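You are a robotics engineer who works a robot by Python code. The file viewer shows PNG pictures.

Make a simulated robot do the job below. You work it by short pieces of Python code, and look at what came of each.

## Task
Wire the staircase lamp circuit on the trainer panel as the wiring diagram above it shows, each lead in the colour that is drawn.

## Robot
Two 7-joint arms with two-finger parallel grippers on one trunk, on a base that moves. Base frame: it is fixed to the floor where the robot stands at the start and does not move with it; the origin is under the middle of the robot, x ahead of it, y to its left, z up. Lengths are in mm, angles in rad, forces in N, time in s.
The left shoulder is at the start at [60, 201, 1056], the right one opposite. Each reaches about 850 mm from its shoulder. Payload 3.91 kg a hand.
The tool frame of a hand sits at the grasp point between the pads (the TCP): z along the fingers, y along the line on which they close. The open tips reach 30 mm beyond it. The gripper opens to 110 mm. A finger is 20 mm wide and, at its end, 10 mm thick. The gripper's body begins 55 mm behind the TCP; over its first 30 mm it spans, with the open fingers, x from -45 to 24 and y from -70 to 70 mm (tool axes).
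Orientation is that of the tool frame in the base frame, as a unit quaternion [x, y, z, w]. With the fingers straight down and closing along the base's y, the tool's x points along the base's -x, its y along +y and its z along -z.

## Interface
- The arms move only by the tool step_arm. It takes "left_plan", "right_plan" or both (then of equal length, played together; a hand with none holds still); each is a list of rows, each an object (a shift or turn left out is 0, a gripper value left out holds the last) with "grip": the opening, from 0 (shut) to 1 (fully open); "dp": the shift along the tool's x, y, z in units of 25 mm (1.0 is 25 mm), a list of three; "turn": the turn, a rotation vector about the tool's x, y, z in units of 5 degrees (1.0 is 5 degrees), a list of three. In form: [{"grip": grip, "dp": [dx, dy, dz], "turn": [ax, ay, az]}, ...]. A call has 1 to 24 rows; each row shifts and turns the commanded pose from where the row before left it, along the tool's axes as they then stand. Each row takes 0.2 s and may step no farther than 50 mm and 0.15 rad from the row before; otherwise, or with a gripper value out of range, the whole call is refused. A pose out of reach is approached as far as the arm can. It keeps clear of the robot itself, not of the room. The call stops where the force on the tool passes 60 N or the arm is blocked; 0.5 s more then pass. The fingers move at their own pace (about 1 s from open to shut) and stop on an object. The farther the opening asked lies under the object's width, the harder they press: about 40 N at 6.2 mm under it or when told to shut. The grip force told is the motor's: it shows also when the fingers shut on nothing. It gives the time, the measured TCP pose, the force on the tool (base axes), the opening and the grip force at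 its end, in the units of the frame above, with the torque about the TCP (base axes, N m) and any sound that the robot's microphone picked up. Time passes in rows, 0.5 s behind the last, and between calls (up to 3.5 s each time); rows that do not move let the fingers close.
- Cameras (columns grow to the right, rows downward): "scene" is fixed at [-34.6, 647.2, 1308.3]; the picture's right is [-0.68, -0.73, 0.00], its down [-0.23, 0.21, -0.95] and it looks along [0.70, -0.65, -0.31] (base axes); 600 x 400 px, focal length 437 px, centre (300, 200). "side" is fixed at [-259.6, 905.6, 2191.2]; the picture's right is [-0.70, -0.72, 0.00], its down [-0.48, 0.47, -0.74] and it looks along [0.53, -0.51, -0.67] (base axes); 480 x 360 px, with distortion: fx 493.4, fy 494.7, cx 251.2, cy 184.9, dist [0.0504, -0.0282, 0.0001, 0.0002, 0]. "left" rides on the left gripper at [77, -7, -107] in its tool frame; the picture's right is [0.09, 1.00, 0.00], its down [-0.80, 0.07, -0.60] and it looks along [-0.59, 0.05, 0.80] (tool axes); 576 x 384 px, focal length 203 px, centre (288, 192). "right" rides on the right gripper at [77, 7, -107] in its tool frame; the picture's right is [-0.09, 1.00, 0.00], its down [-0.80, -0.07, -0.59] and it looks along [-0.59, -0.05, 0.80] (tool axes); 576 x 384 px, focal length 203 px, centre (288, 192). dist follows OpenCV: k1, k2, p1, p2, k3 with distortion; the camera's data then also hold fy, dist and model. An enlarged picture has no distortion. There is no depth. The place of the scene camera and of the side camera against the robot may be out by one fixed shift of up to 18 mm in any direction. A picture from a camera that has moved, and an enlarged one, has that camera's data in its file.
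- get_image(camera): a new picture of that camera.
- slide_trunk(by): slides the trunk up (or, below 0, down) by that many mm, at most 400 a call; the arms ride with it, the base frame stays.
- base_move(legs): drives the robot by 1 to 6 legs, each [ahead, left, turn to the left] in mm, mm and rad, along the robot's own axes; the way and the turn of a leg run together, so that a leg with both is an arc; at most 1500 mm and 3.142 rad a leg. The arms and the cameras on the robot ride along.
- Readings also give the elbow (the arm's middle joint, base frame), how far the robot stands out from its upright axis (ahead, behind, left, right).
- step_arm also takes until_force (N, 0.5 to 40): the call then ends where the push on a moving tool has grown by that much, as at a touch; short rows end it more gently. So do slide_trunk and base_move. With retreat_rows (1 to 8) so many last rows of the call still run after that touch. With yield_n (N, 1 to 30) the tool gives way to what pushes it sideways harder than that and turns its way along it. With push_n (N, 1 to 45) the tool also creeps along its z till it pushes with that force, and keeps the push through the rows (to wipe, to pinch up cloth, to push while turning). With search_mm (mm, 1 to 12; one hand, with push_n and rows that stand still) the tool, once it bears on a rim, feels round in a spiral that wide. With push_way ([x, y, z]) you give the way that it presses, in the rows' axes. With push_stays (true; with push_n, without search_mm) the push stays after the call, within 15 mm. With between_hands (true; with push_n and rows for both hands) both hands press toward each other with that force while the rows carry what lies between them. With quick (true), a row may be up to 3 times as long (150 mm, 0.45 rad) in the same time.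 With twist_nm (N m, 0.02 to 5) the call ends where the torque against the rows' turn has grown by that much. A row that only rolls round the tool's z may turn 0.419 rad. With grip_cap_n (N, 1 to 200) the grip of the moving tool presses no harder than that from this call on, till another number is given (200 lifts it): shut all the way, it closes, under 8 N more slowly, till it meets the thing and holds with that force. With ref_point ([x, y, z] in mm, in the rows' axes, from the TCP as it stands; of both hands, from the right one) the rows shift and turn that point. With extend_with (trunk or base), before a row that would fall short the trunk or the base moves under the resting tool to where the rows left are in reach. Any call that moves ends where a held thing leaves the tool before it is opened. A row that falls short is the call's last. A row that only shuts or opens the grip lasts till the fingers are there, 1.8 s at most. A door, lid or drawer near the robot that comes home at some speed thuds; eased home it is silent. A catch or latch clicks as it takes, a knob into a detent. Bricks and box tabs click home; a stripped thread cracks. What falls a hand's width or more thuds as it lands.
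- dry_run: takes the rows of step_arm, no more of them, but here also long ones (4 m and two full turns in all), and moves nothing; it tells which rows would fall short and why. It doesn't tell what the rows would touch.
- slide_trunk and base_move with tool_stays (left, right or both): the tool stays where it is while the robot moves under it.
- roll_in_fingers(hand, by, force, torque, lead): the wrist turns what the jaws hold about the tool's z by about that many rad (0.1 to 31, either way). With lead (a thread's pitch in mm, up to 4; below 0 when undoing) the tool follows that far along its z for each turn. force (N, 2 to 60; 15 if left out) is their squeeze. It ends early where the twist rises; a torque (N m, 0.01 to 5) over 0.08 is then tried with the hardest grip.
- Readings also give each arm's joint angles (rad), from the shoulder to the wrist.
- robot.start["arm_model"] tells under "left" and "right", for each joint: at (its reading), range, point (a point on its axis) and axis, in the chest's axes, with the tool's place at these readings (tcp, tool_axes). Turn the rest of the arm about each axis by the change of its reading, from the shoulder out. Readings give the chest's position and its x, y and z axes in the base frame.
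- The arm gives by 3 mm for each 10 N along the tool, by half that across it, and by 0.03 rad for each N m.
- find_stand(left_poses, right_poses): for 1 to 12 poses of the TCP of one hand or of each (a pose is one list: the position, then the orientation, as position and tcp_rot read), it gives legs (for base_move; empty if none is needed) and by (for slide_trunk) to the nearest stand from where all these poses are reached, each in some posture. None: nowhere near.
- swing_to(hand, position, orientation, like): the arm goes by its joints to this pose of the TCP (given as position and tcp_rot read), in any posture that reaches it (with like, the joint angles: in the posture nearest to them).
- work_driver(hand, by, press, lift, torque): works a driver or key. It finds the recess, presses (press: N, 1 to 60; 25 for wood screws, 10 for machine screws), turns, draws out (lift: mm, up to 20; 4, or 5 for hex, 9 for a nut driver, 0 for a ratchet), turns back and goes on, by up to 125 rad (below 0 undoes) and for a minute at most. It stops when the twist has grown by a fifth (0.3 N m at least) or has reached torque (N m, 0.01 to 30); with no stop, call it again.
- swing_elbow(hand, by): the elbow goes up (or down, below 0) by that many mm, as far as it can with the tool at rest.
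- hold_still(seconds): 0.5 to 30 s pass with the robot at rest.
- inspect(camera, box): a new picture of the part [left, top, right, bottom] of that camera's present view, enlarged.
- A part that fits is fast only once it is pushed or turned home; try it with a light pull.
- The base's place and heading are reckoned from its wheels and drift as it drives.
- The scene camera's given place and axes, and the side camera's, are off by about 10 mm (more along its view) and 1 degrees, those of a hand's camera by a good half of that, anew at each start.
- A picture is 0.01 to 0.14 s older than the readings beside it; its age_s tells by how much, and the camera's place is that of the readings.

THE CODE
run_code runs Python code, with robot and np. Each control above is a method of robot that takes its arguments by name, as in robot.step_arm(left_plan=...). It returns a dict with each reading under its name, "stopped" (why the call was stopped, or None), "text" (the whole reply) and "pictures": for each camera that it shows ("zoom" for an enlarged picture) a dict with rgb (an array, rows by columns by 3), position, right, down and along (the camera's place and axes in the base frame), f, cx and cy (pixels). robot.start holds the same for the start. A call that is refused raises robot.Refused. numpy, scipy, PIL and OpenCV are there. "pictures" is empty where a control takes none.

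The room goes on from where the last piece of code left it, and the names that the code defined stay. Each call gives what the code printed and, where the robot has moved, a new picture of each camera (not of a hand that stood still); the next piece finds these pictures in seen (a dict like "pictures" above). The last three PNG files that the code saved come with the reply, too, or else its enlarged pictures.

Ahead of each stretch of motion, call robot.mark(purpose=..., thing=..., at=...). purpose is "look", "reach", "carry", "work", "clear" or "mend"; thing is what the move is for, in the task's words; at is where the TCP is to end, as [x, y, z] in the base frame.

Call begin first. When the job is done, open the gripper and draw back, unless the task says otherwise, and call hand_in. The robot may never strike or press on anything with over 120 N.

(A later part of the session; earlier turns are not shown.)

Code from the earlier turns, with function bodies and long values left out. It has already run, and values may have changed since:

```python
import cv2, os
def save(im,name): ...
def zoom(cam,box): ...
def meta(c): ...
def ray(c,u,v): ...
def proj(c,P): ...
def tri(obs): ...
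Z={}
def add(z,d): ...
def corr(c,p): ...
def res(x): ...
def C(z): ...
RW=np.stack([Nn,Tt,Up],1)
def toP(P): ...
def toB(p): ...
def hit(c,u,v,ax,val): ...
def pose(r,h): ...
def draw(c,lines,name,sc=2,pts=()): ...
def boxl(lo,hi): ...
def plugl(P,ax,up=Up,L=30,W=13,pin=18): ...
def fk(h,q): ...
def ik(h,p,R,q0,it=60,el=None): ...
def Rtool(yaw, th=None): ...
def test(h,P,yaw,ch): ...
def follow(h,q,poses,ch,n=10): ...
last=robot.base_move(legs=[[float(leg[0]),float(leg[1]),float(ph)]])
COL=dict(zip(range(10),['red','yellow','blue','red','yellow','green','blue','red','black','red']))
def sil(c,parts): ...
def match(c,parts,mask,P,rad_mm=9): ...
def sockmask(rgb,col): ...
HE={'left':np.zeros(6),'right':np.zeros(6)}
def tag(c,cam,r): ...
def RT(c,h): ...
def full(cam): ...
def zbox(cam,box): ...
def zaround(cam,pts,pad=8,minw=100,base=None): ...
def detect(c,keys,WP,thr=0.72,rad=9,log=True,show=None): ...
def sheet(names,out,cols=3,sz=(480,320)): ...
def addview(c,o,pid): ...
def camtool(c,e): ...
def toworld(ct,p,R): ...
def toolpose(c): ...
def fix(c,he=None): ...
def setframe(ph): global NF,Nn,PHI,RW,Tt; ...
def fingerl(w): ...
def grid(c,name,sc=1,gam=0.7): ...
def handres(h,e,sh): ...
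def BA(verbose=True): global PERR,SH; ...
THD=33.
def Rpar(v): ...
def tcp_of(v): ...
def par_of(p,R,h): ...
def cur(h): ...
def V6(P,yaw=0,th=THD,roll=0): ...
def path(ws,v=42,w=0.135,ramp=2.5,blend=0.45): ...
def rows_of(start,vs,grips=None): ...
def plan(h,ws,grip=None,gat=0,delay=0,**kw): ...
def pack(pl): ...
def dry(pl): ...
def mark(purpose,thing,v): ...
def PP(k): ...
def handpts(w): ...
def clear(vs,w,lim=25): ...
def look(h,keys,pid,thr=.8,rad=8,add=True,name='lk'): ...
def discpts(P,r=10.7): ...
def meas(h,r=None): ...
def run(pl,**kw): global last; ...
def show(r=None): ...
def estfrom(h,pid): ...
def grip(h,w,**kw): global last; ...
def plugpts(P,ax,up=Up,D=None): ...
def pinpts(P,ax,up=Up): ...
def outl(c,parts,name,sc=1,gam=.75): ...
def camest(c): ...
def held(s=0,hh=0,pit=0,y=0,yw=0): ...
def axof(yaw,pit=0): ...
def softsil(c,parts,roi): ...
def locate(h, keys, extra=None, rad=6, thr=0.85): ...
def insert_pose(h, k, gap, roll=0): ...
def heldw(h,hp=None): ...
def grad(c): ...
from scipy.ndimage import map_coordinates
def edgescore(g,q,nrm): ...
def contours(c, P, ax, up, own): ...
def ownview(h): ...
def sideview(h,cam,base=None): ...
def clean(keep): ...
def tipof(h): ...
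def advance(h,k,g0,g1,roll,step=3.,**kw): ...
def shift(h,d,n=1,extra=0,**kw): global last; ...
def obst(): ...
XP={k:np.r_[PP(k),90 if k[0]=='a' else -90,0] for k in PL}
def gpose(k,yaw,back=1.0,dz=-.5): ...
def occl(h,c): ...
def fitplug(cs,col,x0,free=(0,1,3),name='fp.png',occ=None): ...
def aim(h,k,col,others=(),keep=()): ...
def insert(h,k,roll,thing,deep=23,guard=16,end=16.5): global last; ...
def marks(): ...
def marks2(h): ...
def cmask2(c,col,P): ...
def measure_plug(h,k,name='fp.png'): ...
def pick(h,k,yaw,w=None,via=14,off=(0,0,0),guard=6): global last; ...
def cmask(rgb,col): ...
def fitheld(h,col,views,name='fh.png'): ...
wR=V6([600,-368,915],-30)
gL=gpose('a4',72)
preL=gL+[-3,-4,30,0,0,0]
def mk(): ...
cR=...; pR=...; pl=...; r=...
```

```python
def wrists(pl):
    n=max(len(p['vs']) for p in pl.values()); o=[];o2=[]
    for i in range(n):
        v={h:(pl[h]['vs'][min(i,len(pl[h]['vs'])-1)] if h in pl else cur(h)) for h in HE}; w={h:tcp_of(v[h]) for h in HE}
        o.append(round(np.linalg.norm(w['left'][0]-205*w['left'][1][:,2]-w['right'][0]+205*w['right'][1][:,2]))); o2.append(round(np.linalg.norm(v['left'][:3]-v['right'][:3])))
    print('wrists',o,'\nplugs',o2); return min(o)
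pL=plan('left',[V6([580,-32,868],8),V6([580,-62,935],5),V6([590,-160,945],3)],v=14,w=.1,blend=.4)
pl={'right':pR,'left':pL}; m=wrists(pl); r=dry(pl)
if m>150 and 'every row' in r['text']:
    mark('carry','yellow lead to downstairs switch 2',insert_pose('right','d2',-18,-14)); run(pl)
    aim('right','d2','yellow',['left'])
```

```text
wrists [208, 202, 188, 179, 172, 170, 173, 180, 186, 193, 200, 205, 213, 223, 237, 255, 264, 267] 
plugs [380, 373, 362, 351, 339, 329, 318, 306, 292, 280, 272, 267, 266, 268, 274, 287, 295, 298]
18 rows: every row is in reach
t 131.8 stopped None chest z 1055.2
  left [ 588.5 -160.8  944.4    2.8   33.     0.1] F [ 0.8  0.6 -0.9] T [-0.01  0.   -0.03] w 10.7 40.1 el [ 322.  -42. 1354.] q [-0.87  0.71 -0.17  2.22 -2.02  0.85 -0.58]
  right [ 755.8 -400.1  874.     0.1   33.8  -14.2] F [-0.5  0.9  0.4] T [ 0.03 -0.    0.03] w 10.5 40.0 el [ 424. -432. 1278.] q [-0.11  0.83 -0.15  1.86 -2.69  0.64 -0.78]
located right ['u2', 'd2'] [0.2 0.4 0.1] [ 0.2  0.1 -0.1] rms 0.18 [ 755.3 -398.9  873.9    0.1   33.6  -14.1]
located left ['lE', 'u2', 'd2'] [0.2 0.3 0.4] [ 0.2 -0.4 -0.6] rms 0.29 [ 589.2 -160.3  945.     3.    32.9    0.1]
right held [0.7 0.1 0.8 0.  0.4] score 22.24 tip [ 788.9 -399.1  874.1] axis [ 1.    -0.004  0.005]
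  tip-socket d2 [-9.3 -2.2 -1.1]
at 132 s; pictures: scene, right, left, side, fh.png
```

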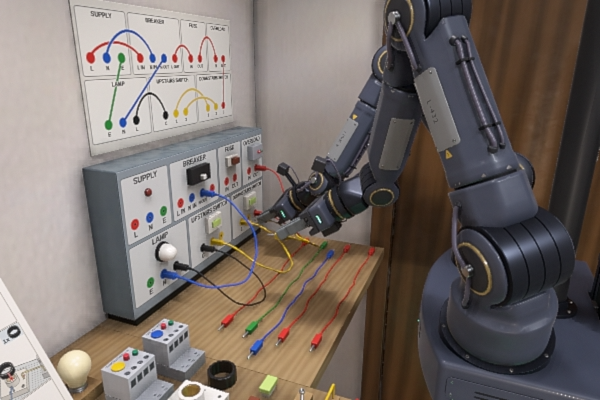

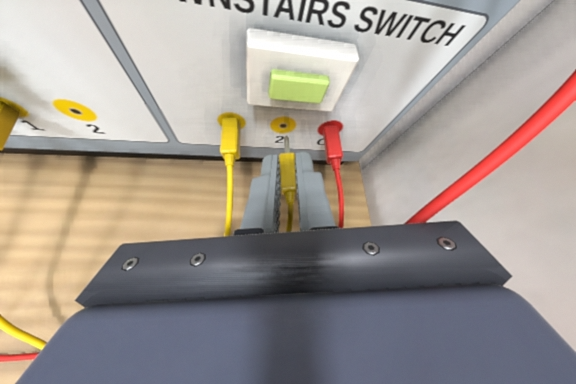

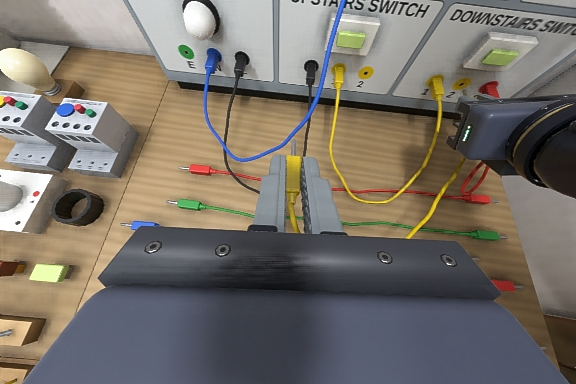

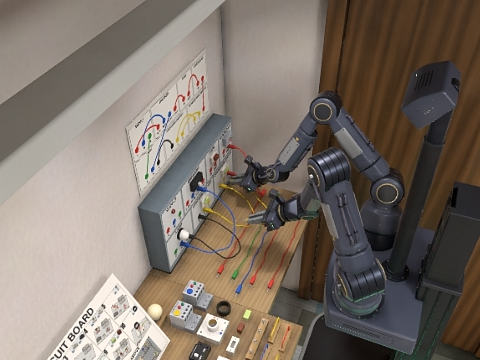

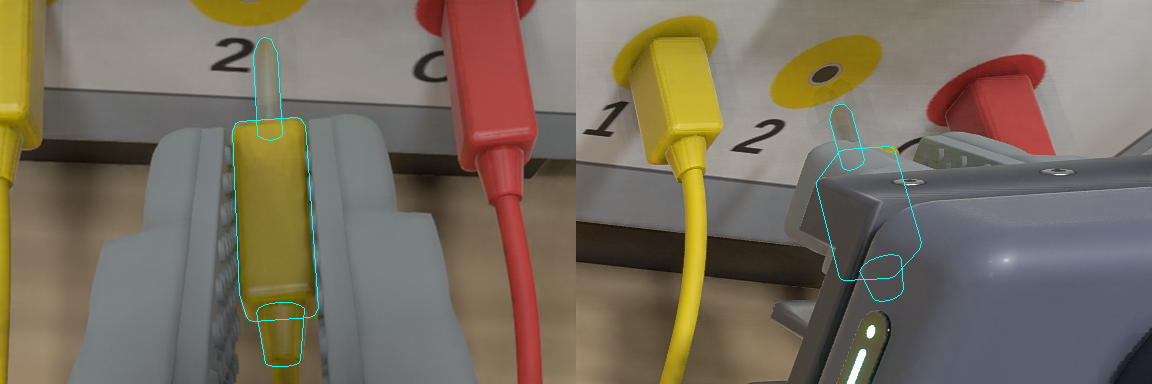

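```python
ok=insert('right','d2',-14,'yellow lead into downstairs switch 2')
```

```text
t 134.4 stopped None chest z 1054.5
  left [ 588.5 -160.8  945.     3.    33.     0.1] F [ 0.9  0.1 -0.6] T [-0.01  0.    0.02] w 10.7 40.3 el [ 323.  -45. 1354.] q [-0.87  0.71 -0.17  2.22 -2.02  0.85 -0.58]
  right [ 783.5 -397.5  874.8    0.5   33.8  -14.1] F [ 3.8 -1.9 -2.5] T [-0.03  0.03 -0.12] w 10.5 39.9 el [ 435. -426. 1270.] q [-0.12  0.87 -0.17  1.76 -2.65  0.57 -0.82]
   ['heard: snap']
  tip-socket [18.9 -0.6 -0.2] OK
at 134 s; pictures: scene, right, side
```

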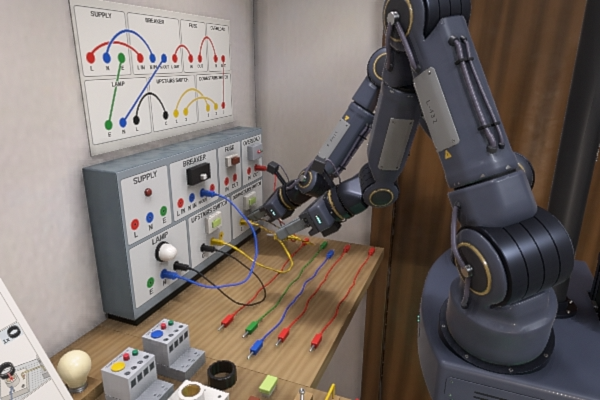

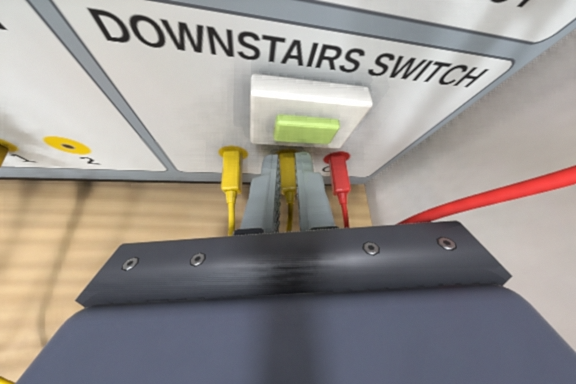

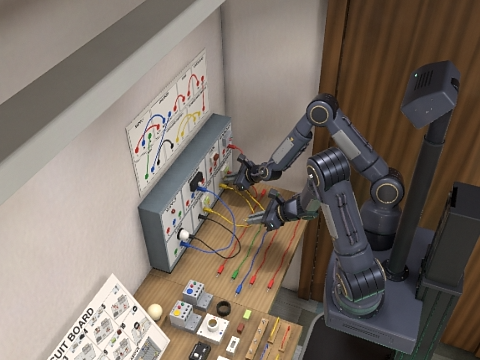

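```python
cR=cur('right'); wR=V6([572,-468,905],-20,THD,-5); iL=insert_pose('left','u2',9,0)
def mk(): return {'right':plan('right',[cR+[-75,8,42,0,0,0],V6([575,-395,925],-8,THD,-8),wR],v=36,blend=.45),'left':plan('left',[V6([640,-252,930],1),iL+[-26,0,5,0,0,0],iL],v=28,delay=7)}
pl=mk(); m=wrists(pl); r=dry(pl); print(clear(pl['right']['vs'][2:],22),clear(pl['left']['vs'],11))
if m>140 and 'every row' in r['text']:
    mark('clear','yellow lead',wR); grip('right',21)
    pl=mk(); mark('carry','yellow lead to upstairs switch 2',insert_pose('left','u2',-18,0)); run(pl)
    aim('left','u2','yellow',['scene'])
```

```text
wrists [280, 264, 239, 216, 199, 187, 188, 203, 204, 188, 170, 158, 158, 169, 184, 202, 214, 218] 
plugs [309, 295, 272, 254, 242, 237, 247, 277, 286, 272, 252, 239, 236, 244, 256, 270, 279, 283]
18 rows: every row is in reach
{} {'plug_u1': (17.4, 17), 'upsw': (23.3, 17)}
t 135.6 stopped None chest z 1055.0
  left [ 588.6 -159.8  944.4    3.    33.     0.1] F [-0.1  0.4  0. ] T [ 0.03 -0.01  0.02] w 10.7 40.0 el [ 324.  -48. 1354.] q [-0.87  0.71 -0.17  2.22 -2.02  0.85 -0.58]
  right [ 781.2 -398.   874.8    0.2   33.9  -14.3] F [ 0.6  1.1 -0.5] T [ 0.03 -0.   -0.03] w 20.9 0.0 el [ 435. -426. 1270.] q [-0.12  0.87 -0.17  1.76 -2.65  0.56 -0.82]
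t 140.3 stopped None chest z 1055.0
  left [ 755.4 -256.2  876.3    0.2   33.2    0.2] F [ 0.6 -1.  -1.2] T [ 0.01 -0.    0.  ] w 10.7 39.6 el [ 416. -120. 1252.] q [-0.7   1.16 -0.19  1.5  -1.94  0.63 -0.85]
  right [ 571.  -468.2  906.   -19.7   33.    -4.5] F [-0.1  0.1 -0.2] T [-0.01 -0.03 -0.05] w 20.8 0.0 el [ 343. -472. 1334.] q [-0.05  0.51 -0.15  2.47 -2.64  0.98 -0.47]
located left ['u2'] [-0.7  0.8 -0.5] [-0.   0.2  0.2] rms 0.51 [ 755.3 -255.   875.6    0.3   33.1    0.1]
left held [ 0.9 -1.1  0.4 -0.  -0.1] score 22.31 tip [ 789.1 -254.7  874.7] axis [1.    0.006 0.005]
  tip-socket u2 [-9.1 -0.1 -0.5]
at 140 s; pictures: scene, right, left, side, fh.png
```

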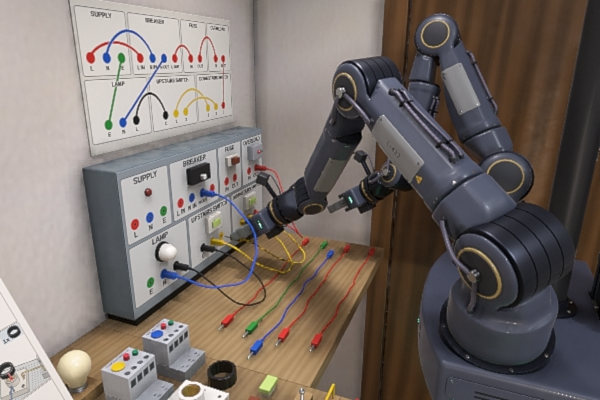

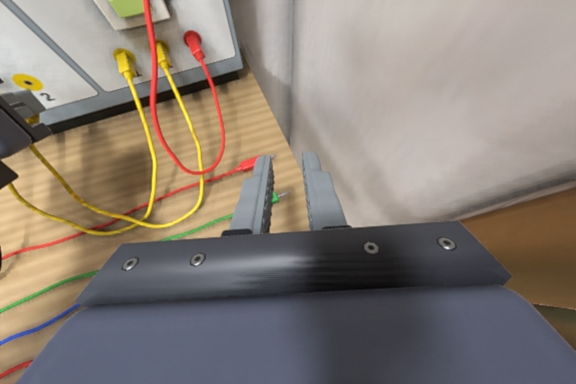

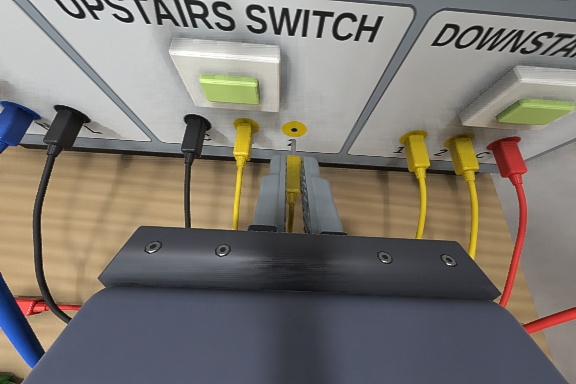

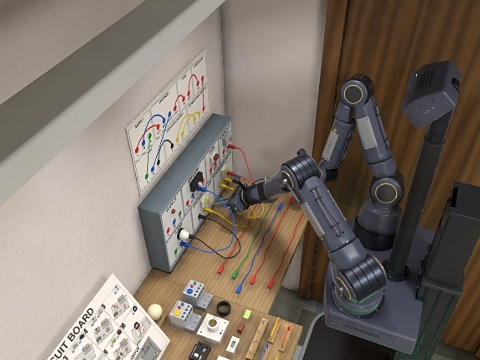

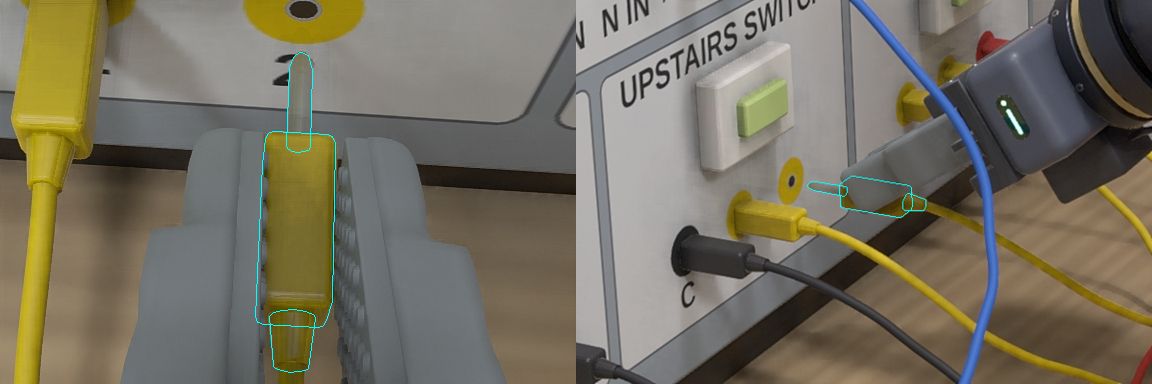

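```python
ok=insert('left','u2',0,'yellow lead into upstairs switch 2')
Z['d']=zbox('side',[165,165,315,300]); Z['s']=zbox('scene',[150,170,390,350])
```

```text
t 142.9 stopped None chest z 1053.1
  left [ 780.4 -255.6  877.5   -0.1   33.6   -0.3] F [ 2.  -1.1 -3.2] T [-0.    0.07 -0.04] w 10.7 39.7 el [ 428. -114. 1239.] q [-0.67  1.19 -0.2   1.41 -1.9   0.57 -0.93]
  right [ 572.2 -467.9  905.4  -19.7   33.2   -4.5] F [ 0.6  0.1 -0.7] T [-0.03  0.   -0.01] w 20.8 0.1 el [ 340. -476. 1338.] q [-0.05  0.51 -0.14  2.47 -2.64  0.98 -0.47]
   ['heard: snap']
  tip-socket [16.  -1.   1.1] OK
at 143 s; pictures: scene, left, side, 512_zoom.png, 513_zoom.png
```

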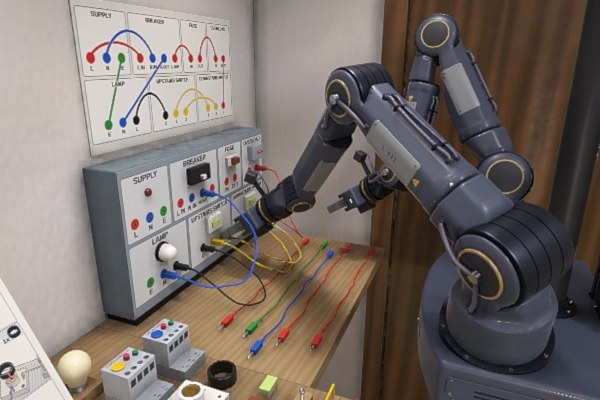

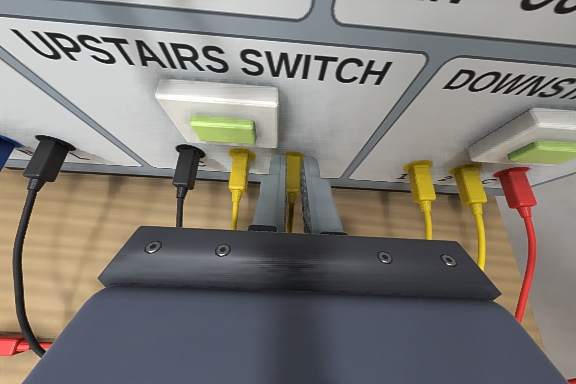

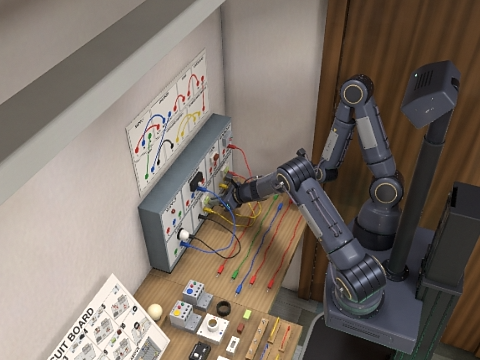

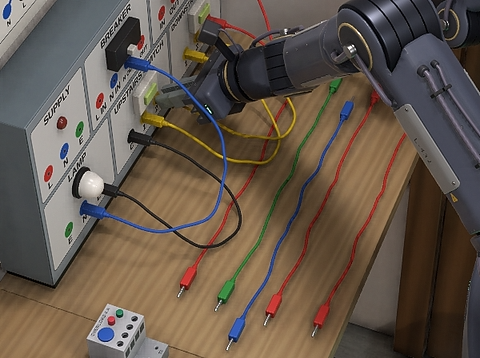

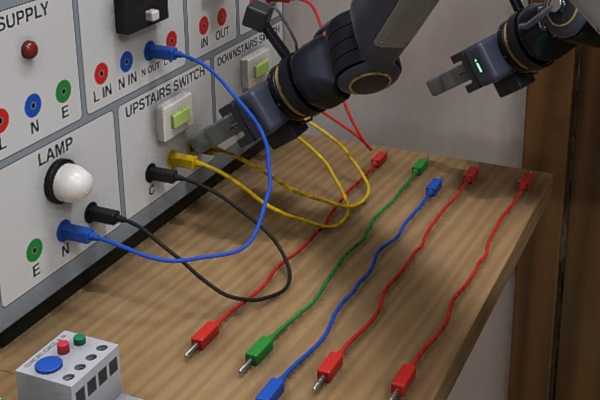

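```python
def curve3(ca,cb,col,uvs,lo=(560,-520,800),hi=(790,60,1020)):
    m=cmask(cb['rgb'],col).astype(np.uint8); dt=cv2.distanceTransform(1-m,cv2.DIST_L2,3)-cv2.distanceTransform(m,cv2.DIST_L2,3)
    for uv in uvs:
        o,d=ray(ca,*uv); s=np.arange(300,1500,1.); X=o+np.outer(s,d); Xp=toP(X); okk=((Xp>lo)&(Xp<hi)).all(1)
        q=proj(cb,X); v=map_coordinates(dt,[q[:,1],q[:,0]],order=1,cval=99); v[~okk]=99
        idx=[i for i in range(1,len(s)-1) if v[i]<0.5 and v[i]<=v[max(0,i-6):i+7].min()]
        print(col,uv,[np.round(Xp[i]).astype(int).tolist() for i in idx][:4])
cs,cd=fix(Z['s']),fix(Z['d'])
curve3(cs,cd,'blue',[(130,250),(175,260),(215,256),(245,243),(263,210),(269,165),(260,125),(235,90),(205,64)])
curve3(cs,cd,'black',[(160,242),(200,277),(240,298),(275,292),(289,270),(270,235)])
curve3(cs,cd,'yellow',[(300,218),(330,226),(346,205),(368,190),(355,163),(345,205)])
curve3(cs,fix(tag(seen['right'],'right',last)) if 'right' in seen else camest(full('right')),'red',[(370,147),(358,128),(347,107)])
```

```text
blue (130, 250) [[728, -37, 869], [729, -38, 869], [729, -38, 868], [730, -39, 868]]
blue (175, 260) [[689, -48, 862]]
blue (215, 256) [[662, -72, 859], [663, -73, 858], [663, -74, 858]]
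blue (245, 243) [[641, -91, 867]]
blue (263, 210) [[644, -132, 882]]
blue (269, 165) [[635, -130, 930], [641, -141, 925], [647, -151, 919], [658, -173, 909]]
blue (260, 125) [[601, -51, 1003], [605, -58, 1000], [661, -162, 954], [671, -181, 946]]
blue (235, 90) [[691, -170, 983]]
blue (205, 64) [[732, -184, 1000]]
black (160, 242) []
black (200, 277) []
black (240, 298) []
black (275, 292) []
black (289, 270) []
black (270, 235) []
yellow (300, 218) [[654, -233, 824]]
yellow (330, 226) [[631, -259, 807]]
yellow (346, 205) [[622, -280, 824], [632, -305, 811], [640, -323, 801]]
yellow (368, 190) [[630, -365, 804]]
yellow (355, 163) [[594, -240, 895]]
yellow (345, 205) [[619, -271, 829], [633, -305, 811], [641, -323, 801]]
red (370, 147) [[594, -279, 898], [638, -391, 848], [646, -412, 838]]
red (358, 128) [[649, -379, 874], [669, -430, 853]]
red (347, 107) [[664, -383, 898], [687, -436, 876]]
at 143 s; pictures: none, as the robot has not moved
```

```python
cL=cur('left'); gL=gpose('a3',62); preL=gL+[-9,-8,26,0,0,0]
def mk(): return {'left':plan('left',[cL+[-75,0,45,0,0,0],V6([585,-245,935],5),V6([590,-70,900],45),preL],grip=29,gat=7,v=36,w=.13,blend=.45)}
pl=mk(); m=wrists(pl); r=dry(pl); print(clear(pl['left']['vs'][2:],22))
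BLUE=np.array([(728,-38,869),(689,-48,862),(662,-72,859),(641,-91,867),(644,-132,882),(647,-151,919),(661,-162,954),(691,-170,983),(732,-184,1000)],float)
def dens(C_): return np.vstack([np.linspace(a,b,8) for a,b in zip(C_,C_[1:])])
def loopclear(vs,C_,w):
    X=dens(C_)@RW.T; o=[]
    B=[((-10,w/2,-55),(10,w/2+15,0)),((-10,-w/2-15,-55),(10,-w/2,0)),((-10,w/2,0),(10,w/2+10,30)),((-10,-w/2-10,0),(10,-w/2,30)),((-24,-56,-106),(24,56,-55)),((-45,-15,-100),(0,15,-55)),((40,-22,-148),(113,22,-106)),((-40,-40,-240),(40,40,-106))]
    for v_ in vs:
        p,R=tcp_of(v_); Y=(X-p)@R; best=1e9
        for lo,hi in B:
            d=np.maximum(np.array(lo)-Y,Y-np.array(hi)); sd=np.linalg.norm(np.maximum(d,0),axis=1)+np.minimum(d.max(1),0); best=min(best,sd.min())
        o.append(round(best))
    return o
print(loopclear(pl['left']['vs']+[gL],BLUE,29))
```

```text
wrists [235, 219, 195, 173, 153, 141, 142, 149, 159, 172, 187, 205, 228, 246, 253] 
plugs [294, 281, 261, 244, 232, 230, 254, 286, 319, 351, 381, 407, 427, 438, 442]
15 rows: every row is in reach
{}
[30, 30, 34, 56, 64, 67, 63, 58, 43, 38, 37, 23, 9, -3, -8, -15]
at 143 s; pictures: scene, side
```

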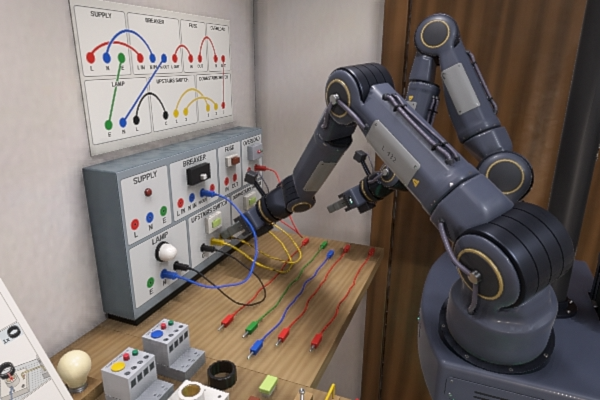

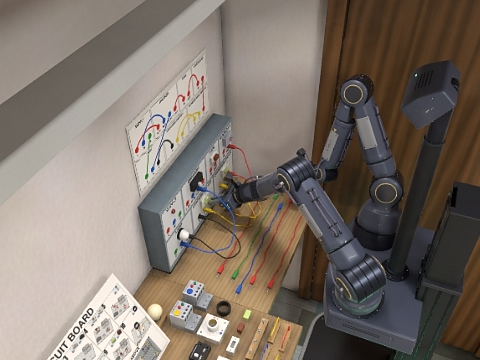

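```python
def mk(): return {'left':plan('left',[cL+[-75,0,45,0,0,0],V6([590,-215,935],0),V6([590,-70,900],42),preL],grip=29,gat=7,v=36,w=.13,blend=.45)}
pl=mk(); m=wrists(pl); r=dry(pl); print(loopclear(pl['left']['vs']+[gL],BLUE,29))
if m>150 and 'every row' in r['text']:
    mark('clear','yellow lead',cL+[-75,0,45,0,0,0]); grip('left',22)
    pl=mk(); mark('reach','red lead (fuse OUT to overload IN)',gL); run(pl)
    measure_plug('left','a3'); Z['s']=zbox('scene',[150,170,390,350]); save(Z['s']['rgb'],'z.png'); clean(['fp.png','z.png'])
```

```text
wrists [235, 220, 198, 181, 173, 173, 178, 181, 183, 186, 191, 199, 211, 230, 247, 253] 
plugs [294, 281, 263, 250, 246, 249, 269, 297, 322, 347, 370, 392, 411, 428, 438, 442]
16 rows: every row is in reach
[30, 30, 32, 48, 50, 47, 48, 51, 43, 38, 43, 34, 22, 9, -3, -8, -15]
t 144.1 stopped None chest z 1054.4
  left [ 781.5 -254.6  876.4   -0.1   33.5   -0.2] F [0.  0.1 0.3] T [ 0.02 -0.02  0.03] w 21.6 0.0 el [ 426. -118. 1239.] q [-0.67  1.19 -0.2   1.41 -1.9   0.57 -0.93]
  right [ 572.5 -468.3  905.4  -19.7   33.    -4.5] F [0.1 0.8 0.9] T [ 0.    0.   -0.02] w 20.8 0.1 el [ 340. -475. 1333.] q [-0.05  0.51 -0.14  2.47 -2.64  0.98 -0.47]
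t 147.7 stopped None chest z 1054.4
  left [636.8 -35.9 834.3  61.9  33.    0.1] F [-0.5 -0.2  0.5] T [ 0.02  0.   -0.01] w 28.5 0.0 el [ 426. -110. 1241.] q [-0.65  1.18 -0.25  1.66 -1.27  1.16 -0.54]
  right [ 572.4 -468.1  905.6  -19.7   33.    -4.5] F [-0.2 -0.1 -0.1] T [ 0.03  0.02 -0.02] w 20.8 0.2 el [ 340. -475. 1333.] q [-0.05  0.5  -0.14  2.47 -2.64  0.98 -0.47]
located left ['lE', 'a6'] [-0.5 -0.2 -0.3] [-0.2 -0.1  0.6] rms 0.23 [636.6 -35.5 833.3  62.   32.7   0.2]
plug [648.3 -28.3 806.7  90.4   0. ] score 0.98
  moved by [ 0.2 -0.2  0.   0.4  0. ]
at 148 s; pictures: scene, left, side, fp.png, z.png
```

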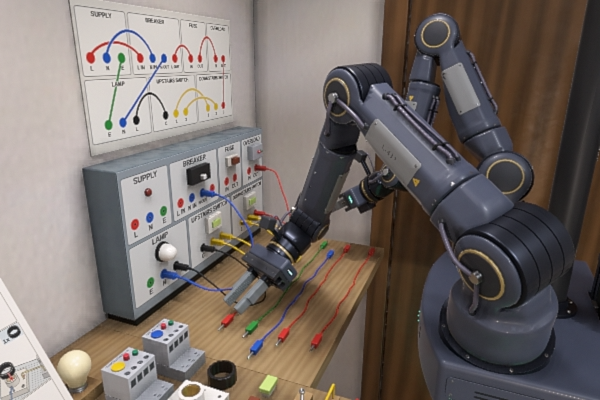

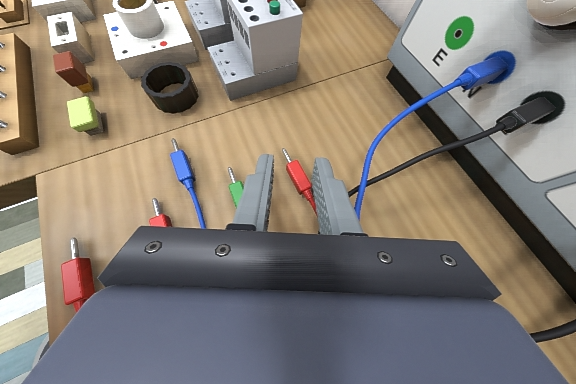

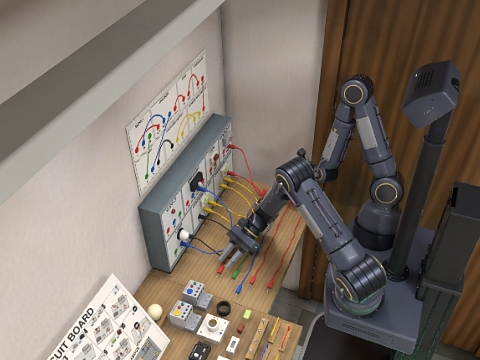

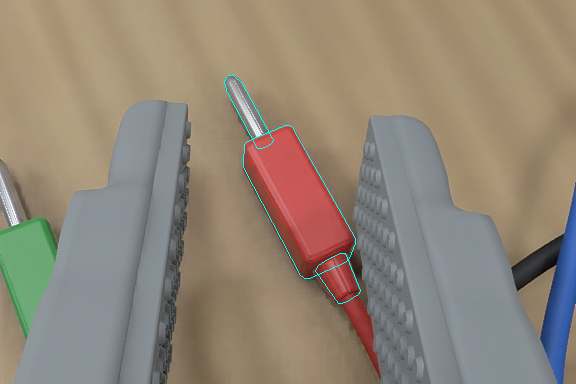

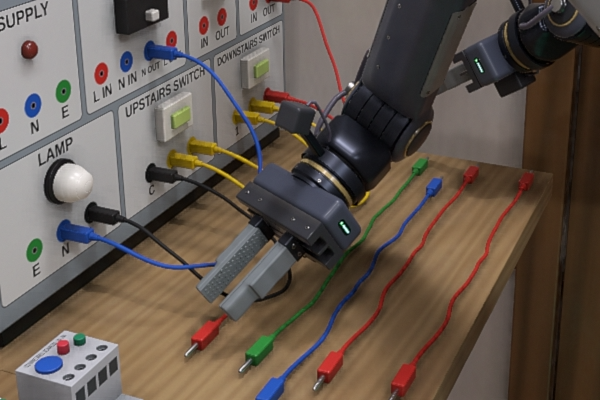

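```python
ok=pick('left','a3',63,off=(1.2,-.5,0),via=17)
b=locate('right',marks2('right')); Z['r']=zbox('right',[110,0,380,240]); Z['d']=zbox('side',[215,135,305,225]); Z['s']=zbox('scene',[245,155,365,265])
save(Z['r']['rgb'],'z1.png');save(Z['d']['rgb'],'z2.png');save(Z['s']['rgb'],'z3.png'); clean(['z1.png','z2.png','z3.png'])
```

```text
clear {'bench': (1.4, 4)}
t 150.3 stopped None chest z 1054.4
  left [650.3 -31.5 807.3  62.8  33.1  -0.1] F [-0.2 -0.5 -0.5] T [ 0.02 -0.02  0.02] w 10.8 39.6 el [ 444. -116. 1215.] q [-0.61  1.26 -0.26  1.58 -1.28  1.13 -0.53]
  right [ 572.5 -468.2  905.5  -19.7   33.    -4.5] F [-0.3  0.7 -0.3] T [-0.03  0.01  0.  ] w 20.8 0.0 el [ 340. -475. 1333.] q [-0.05  0.51 -0.14  2.47 -2.64  0.98 -0.47]
located left ['a5'] [ 0.7  0.  -0.1] [ 0.  -0.1 -0.1] rms 0.28 [651.1 -30.8 806.9  62.9  33.   -0.1]
left held [ 3.9 -0.7  0.4  0.1  0.2] score 21.24 tip [668.1   2.  806.4] axis [0.458 0.889 0.007]
located right [] [0. 0. 0.] [0. 0. 0.] rms 0.0 [ 572.1 -467.5  905.3  -19.8   33.1   -4.4]
at 150 s; pictures: scene, left, side, z1.png, z2.png, z3.png
```

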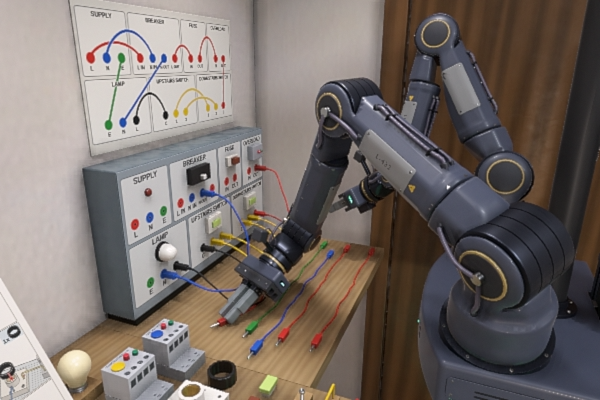

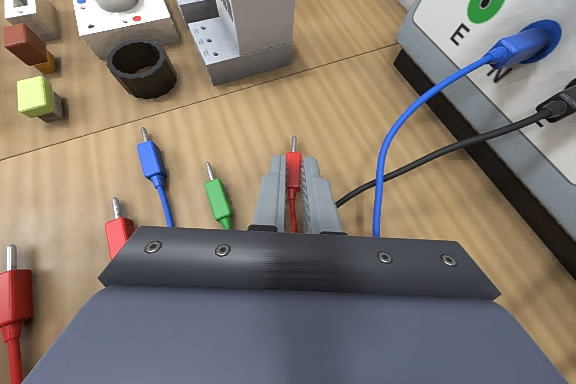

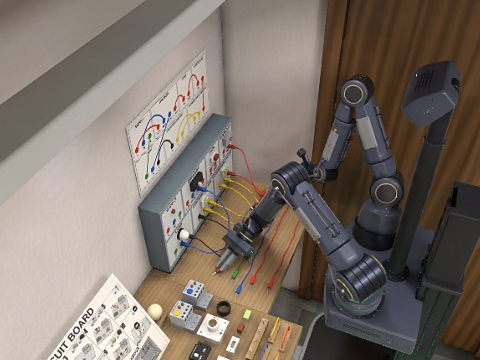

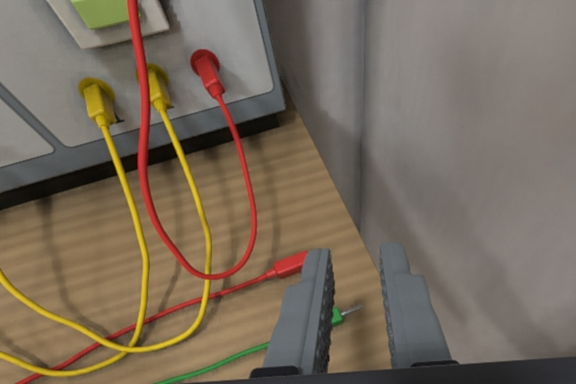

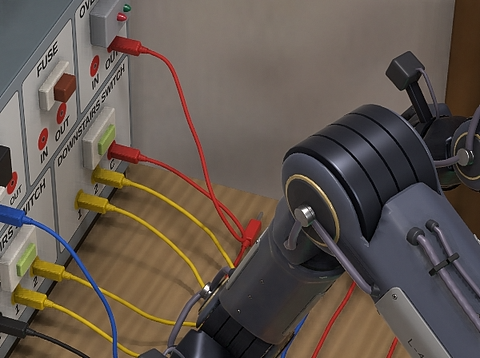

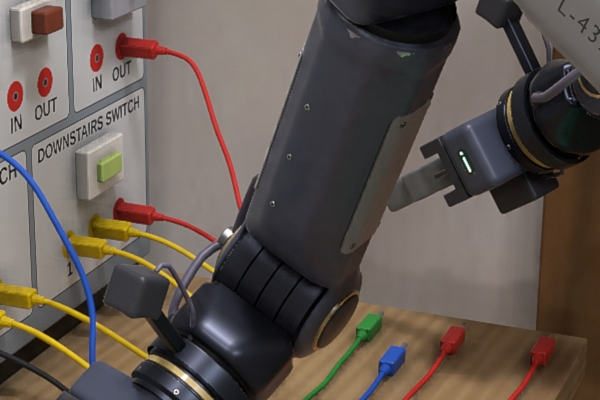

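```python
cr,cd=camest(Z['r']),fix(Z['d'])
curve3(cr,cd,'red',[(133,10),(143,70),(144,150),(150,210),(175,252),(210,276),(240,263),(254,220),(244,165),(226,115)],lo=(600,-480,825))
curve3(cr,cd,'yellow',[(180,150),(200,205),(209,250),(206,295),(190,330)],lo=(600,-430,800),hi=(790,-340,900))
```

```text
red (133, 10) []
red (143, 70) []
red (144, 150) []
red (150, 210) []
red (175, 252) []
red (210, 276) []
red (240, 263) []
red (254, 220) []
red (244, 165) []
red (226, 115) []
yellow (180, 150) [[765, -393, 838]]
yellow (200, 205) [[722, -391, 820]]
yellow (209, 250) [[691, -383, 801]]
yellow (206, 295) []
yellow (190, 330) []
at 150 s; pictures: none, as the robot has not moved
```

```python
def curve3(ca,cb,col,uvs,lo=(560,-520,800),hi=(790,60,1020)):
    m=cmask(cb['rgb'],col).astype(np.uint8); dt=cv2.distanceTransform(1-m,cv2.DIST_L2,3)-cv2.distanceTransform(m,cv2.DIST_L2,3)
    for uv in uvs:
        o,d=ray(ca,*uv); s=np.arange(60,1500,1.); X=o+np.outer(s,d); Xp=toP(X); okk=((Xp>lo)&(Xp<hi)).all(1)
        q=proj(cb,X); v=map_coordinates(dt,[q[:,1],q[:,0]],order=1,cval=99); v[~okk]=99
        idx=[i for i in range(1,len(s)-1) if v[i]<0.5 and v[i]<=v[max(0,i-6):i+7].min()]
        print(col,uv,[np.round(Xp[i]).astype(int).tolist() for i in idx][:4])
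curve3(cr,cd,'red',[(133,10),(143,70),(144,150),(150,210),(175,252),(210,276),(240,263),(254,220),(244,165),(226,115)],lo=(600,-480,825))
curve3(cr,cd,'yellow',[(180,150),(200,205),(209,250),(206,295),(190,330)],lo=(600,-430,800),hi=(790,-340,900))
```

```text
red (133, 10) [[705, -419, 955]]
red (143, 70) [[694, -412, 939], [749, -402, 908]]
red (144, 150) [[678, -394, 914], [690, -390, 904]]
red (150, 210) [[660, -381, 893]]
red (175, 252) [[642, -383, 876], [648, -380, 869]]
red (210, 276) [[632, -392, 855]]
red (240, 263) [[636, -411, 852], [645, -409, 839], [650, -408, 831]]
red (254, 220) [[671, -429, 844], [677, -429, 837]]
red (244, 165) [[695, -437, 871], [708, -437, 858]]
red (226, 115) [[702, -439, 902], [742, -438, 872]]
yellow (180, 150) [[729, -400, 867], [765, -393, 838]]
yellow (200, 205) [[694, -398, 850], [722, -391, 820]]
yellow (209, 250) [[667, -391, 834], [691, -383, 801]]
yellow (206, 295) []
yellow (190, 330) []
at 150 s; pictures: none, as the robot has not moved
```

```python
RED=np.array([(742,-438,872),(708,-437,858),(671,-429,844),(642,-410,843),(632,-392,855),(642,-383,876),(660,-381,893),(678,-394,914),(694,-412,939),(705,-419,955),(730,-438,995)],float)
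for yaw in (-70,-62,-55,-50,-45):
    g=gpose('b3',yaw); a=np.radians(yaw); f=np.array([np.cos(a),np.sin(a),0,0,0,0])
    print(yaw,loopclear([g-f*40+[0,0,30,0,0,0],g-f*20+[0,0,22,0,0,0],g-f*8+[0,0,16,0,0,0],g+[0,0,12,0,0,0],g],RED,32))
```

```text
-70 [3, -3, -4, -5, -7]
-62 [-2, -4, -4, -4, -5]
-55 [-4, -7, -7, -7, -4]
-50 [-4, -7, -7, -6, -4]
-45 [-2, -4, -7, -7, -3]
at 150 s; pictures: none, as the robot has not moved
```

```python
cL=cur('left'); wL=V6([600,-62,850],24); gR=gpose('b3',-60); preR=gR+[-8,2,24,0,0,0]
pl={'left':plan('left',[cL+[-18,-8,28,-6,0,0],wL],v=20,w=.12),'right':plan('right',[V6([585,-452,850],-52),preR+[-16,-8,2,0,0,0],preR],grip=30,v=20,w=.11,delay=2)}
m=wrists(pl); r=dry(pl); print(clear(pl['left']['vs'],11),clear(pl['right']['vs'],30),loopclear(pl['right']['vs'],RED,30))
if m>150 and 'every row' in r['text']:
    mark('reach','red lead, other plug',gR); run(pl); measure_plug('right','b3')
    Z['d']=zbox('side',[205,135,325,255]); save(Z['d']['rgb'],'z.png')
clean(['fp.png','z.png'])
```

```text
wrists [270, 261, 241, 218, 193, 176, 169, 167, 172, 181, 184, 185] 
plugs [453, 448, 438, 428, 417, 407, 398, 393, 392, 392, 388, 387]
12 rows: every row is in reach
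{'bench': (5.1, 0)} {} [86, 86, 84, 78, 69, 60, 52, 42, 25, 7, -1, -4]
t 153.6 stopped None chest z 1055.3
  left [599.4 -61.7 850.5  24.1  33.4   0. ] F [-0.4 -0.4 -0.7] T [-0.03 -0.03  0.05] w 10.8 39.7 el [ 378. -109. 1291.] q [-0.79  1.02 -0.32  2.18 -2.02  0.92 -0.18]
  right [ 639.4 -446.9  829.2  -59.8   33.    -0.4] F [-0.4  0.4 -0.6] T [ 0.   -0.02 -0.02] w 29.5 0.1 el [ 464. -390. 1243.] q [-0.2   1.01 -0.03  1.87 -1.76  1.22 -0.45]
located right [] [0. 0. 0.] [0. 0. 0.] rms 0.0 [ 639.1 -446.3  829.7  -59.9   33.    -0.3]
plug [ 660.5 -436.8  806.6 -152.     0. ] score 0.58
  moved by [ 12.2  12.5   0.  -62.    0. ]
at 154 s; pictures: scene, right, left, side, fp.png, z.png
```

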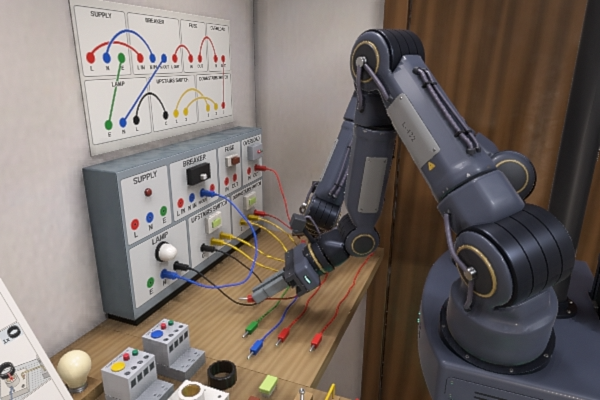

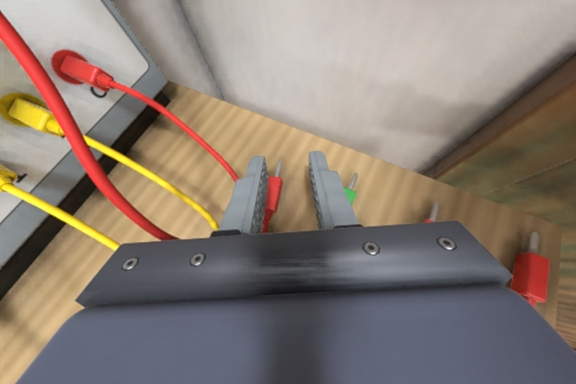

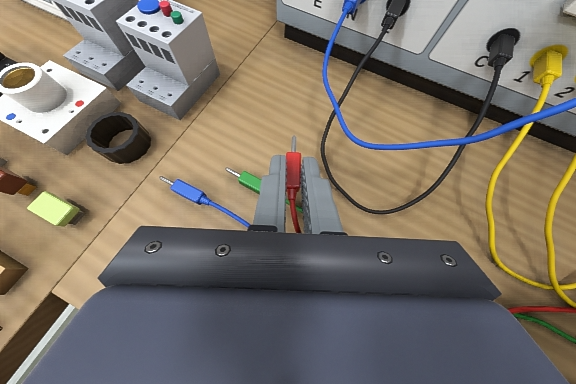

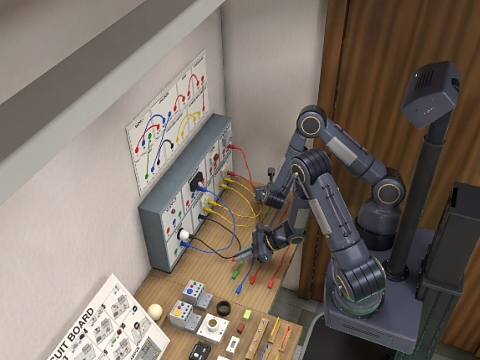

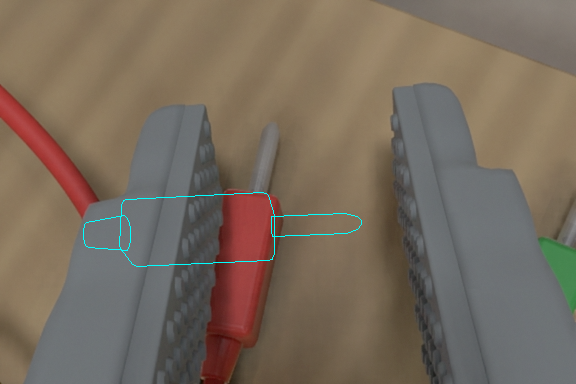

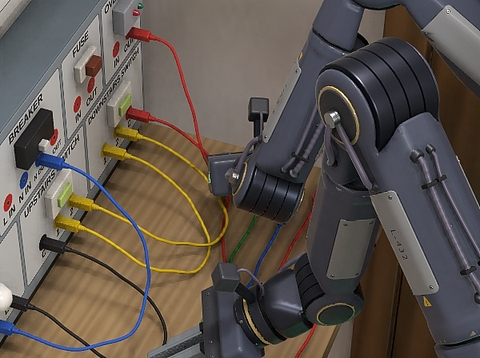

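```python
def measure_plug(h,k,name='fp.png',x=None):
    b=locate(h,[m for m in marks2(h) if m!=k]); x=np.array(XP[k] if x is None else x,float)
    c=camest(zaround(h,[toB(x[:3])+axof(x[3])*s for s in (-45,45)],8,96,base=b)); oc=occl(h,c); col=COL[int(k[1])]
    m=2.0*cmask(c['rgb'],col)-1; m[oc&(m<0)]=0.1; roi=(0,0,576,384); best=(-1e9,None)
    for dt in np.arange(-28,29,4):
        for dn in np.arange(-9,10,3):
            for dy in (-18,-9,0,9,18):
                y=x+[dn,dt,0,dy,0]; s=sil(c,plugpts(toB(y[:3]),axof(y[3]))); sc=m[s].sum()/max(s.sum(),3000)
                if sc>best[0]: best=(sc,y)
    XP[k]=fitplug([c],col,best[1],name=name,occ=oc); print('  moved by',np.round(XP[k]-x,1)); return XP[k]
measure_plug('right','b3',x=np.r_[PP('b3')+[0,10,0],-82,0]); clean(['fp.png'])
```

```text
located right [] [0. 0. 0.] [0. 0. 0.] rms 0.0 [ 639.1 -446.3  829.7  -59.9   33.    -0.3]
plug [ 649.9 -432.9  806.6  -73.6    0. ] score 0.86
  moved by [1.6 6.4 0.  8.4 0. ]
at 154 s; pictures: fp.png
```

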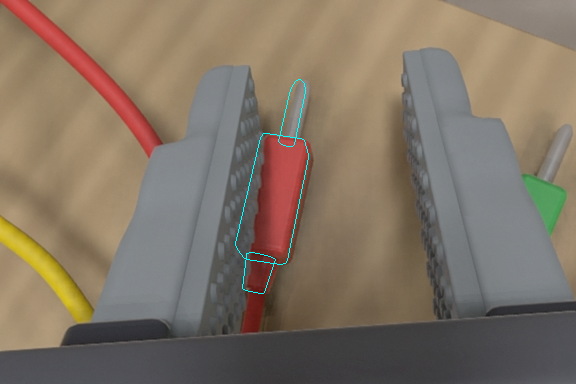

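```python
mark('reach','red lead, other plug',gpose('b3',-63))
if pick('right','b3',-63,w=26,via=17):
    cR=cur('right'); cL=cur('left'); iR=insert_pose('right','oI',9,-12)
    wsR=[cR+[-22,14,30,3,0,0],V6([550,-385,850],-45),V6([570,-360,990],-22),V6([680,-400,1020],-3,THD,-10),iR+[-20,0,2,0,0,0],iR]
    pR=plan('right',wsR,v=30,w=.125,blend=.42)
    pL=plan('left',[V6([572,-55,862],8),V6([575,-75,970],5),V6([590,-170,1010],3)],v=17,w=.1,blend=.4)
    pl={'right':pR,'left':pL}; m=wrists(pl); r=dry(pl); print(clear(pR['vs'],11),loopclear(pR['vs'],RED,11),loopclear(pL['vs'],BLUE,11))
    if m>150 and 'every row' in r['text']:
        mark('carry','red lead to overload IN',insert_pose('right','oI',-18,-12)); run(pl)
        aim('right','oI','red',['scene'])
```

```text
clear {'bench': (1.3, 4)}
t 156.3 stopped None chest z 1055.3
  left [599.4 -61.7 850.4  24.1  33.4   0. ] F [ 0.8 -0.1 -0.6] T [0. 0. 0.] w 10.8 40.2 el [ 378. -109. 1291.] q [-0.79  1.02 -0.32  2.18 -2.02  0.92 -0.18]
  right [ 649.8 -432.8  805.1  -63.3   33.2   -0.3] F [-0.2 -0.  -0.3] T [-0.03 -0.02  0.01] w 10.6 40.3 el [ 475. -376. 1218.] q [-0.2   1.11 -0.02  1.75 -1.69  1.24 -0.45]
located right ['b5'] [ 0.2  0.6 -0.3] [ 0.1 -0.  -0.1] rms 0.3 [ 650.6 -430.9  804.7  -63.3   33.1   -0. ]
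right held [1.2 1.3 0.1 0.  0.2] score 21.24 tip [ 665.9 -461.5  806. ] axis [ 0.446 -0.895  0.   ]
wrists [190, 190, 188, 183, 176, 175, 178, 184, 193, 204, 216, 228, 239, 248, 255, 259, 260] 
plugs [373, 367, 356, 344, 331, 319, 309, 300, 291, 286, 284, 284, 285, 286, 288, 289, 290]
17 rows: every row is in reach
{'bench': (4.4, 0), 'ovl': (14.5, 16), 'plug_oO': (17.5, 16)} [2, -4, 9, 26, 50, 69, 82, 97, 111, 114, 102, 83, 61, 37, 18, 23, 25] [34, 39, 49, 58, 66, 74, 82, 92, 96, 96, 93, 88, 85, 84, 86, 88, 88]
t 160.1 stopped None chest z 1055.0
  left [ 588.4 -170.1 1010.4    3.1   32.9    0. ] F [-0.5  0.6 -0.3] T [0.02 0.01 0.03] w 10.8 40.3 el [ 257.  -34. 1379.] q [-1.15  0.57 -0.42  2.15 -1.73  0.69 -0.87]
  right [ 754.9 -409.9 1003.4    0.4   32.9  -12.1] F [-0.3 -0.4  0.1] T [ 0.02 -0.01 -0.03] w 10.6 40.0 el [ 338. -464. 1339.] q [-0.12  0.5  -0.07  1.86 -2.24  0.42 -1.29]
located right ['bLO', 'fI', 'fO', 'oI'] [0.2 0.9 1.1] [ 0.4 -0.2  0.4] rms 0.46 [ 754.6 -407.9 1004.8    0.4   32.8  -12.1]
right held [1.5 0.6 1.4 0.1 0.5] score 25.01 tip [ 789.  -407.6 1006.4] axis [1.    0.005 0.029]
  tip-socket oI [-9.2  0.3  1.2]
at 160 s; pictures: scene, right, left, side, fh.png
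```

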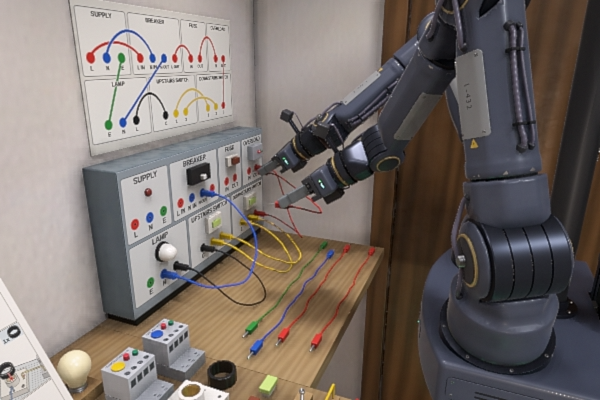

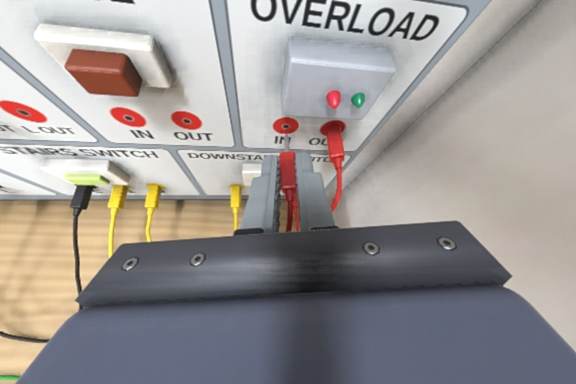

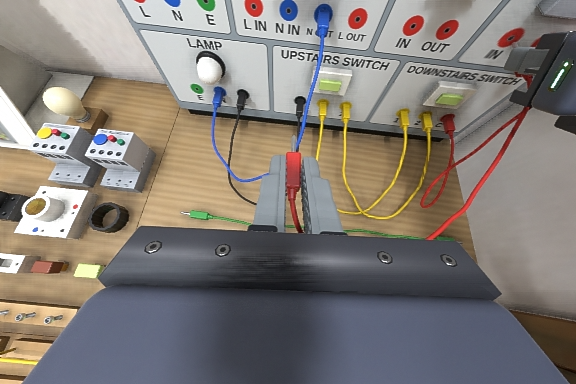

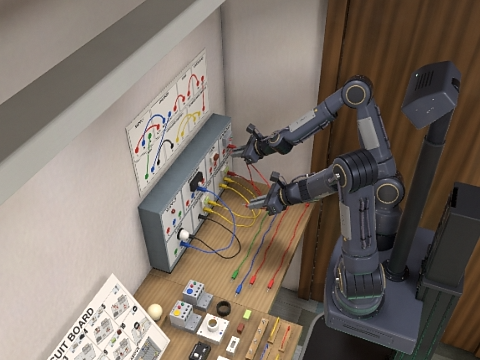

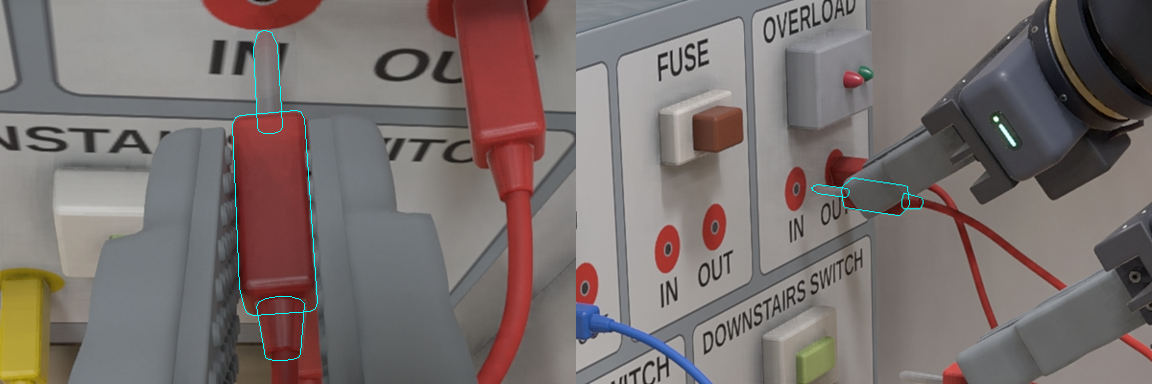

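```python
ok=insert('right','oI',-12,'red lead into overload IN')
```

```text
t 162.9 stopped None chest z 1055.0
  left [ 588.9 -169.5 1008.7    3.1   32.9    0. ] F [-0.1  0.2 -0.3] T [0.04 0.   0.02] w 10.8 39.8 el [ 257.  -34. 1379.] q [-1.15  0.57 -0.42  2.16 -1.73  0.69 -0.87]
  right [ 782.6 -408.7 1004.6    0.4   34.8  -12. ] F [ 3.9  0.4 -0.4] T [ 0.01 -0.09  0.05] w 10.7 39.7 el [ 356. -445. 1334.] q [-0.18  0.56 -0.16  1.74 -2.03  0.34 -1.46]
   ['heard: snap']
  tip-socket [18.8 -0.8 -0.1] OK
at 163 s; pictures: scene, right, side
```

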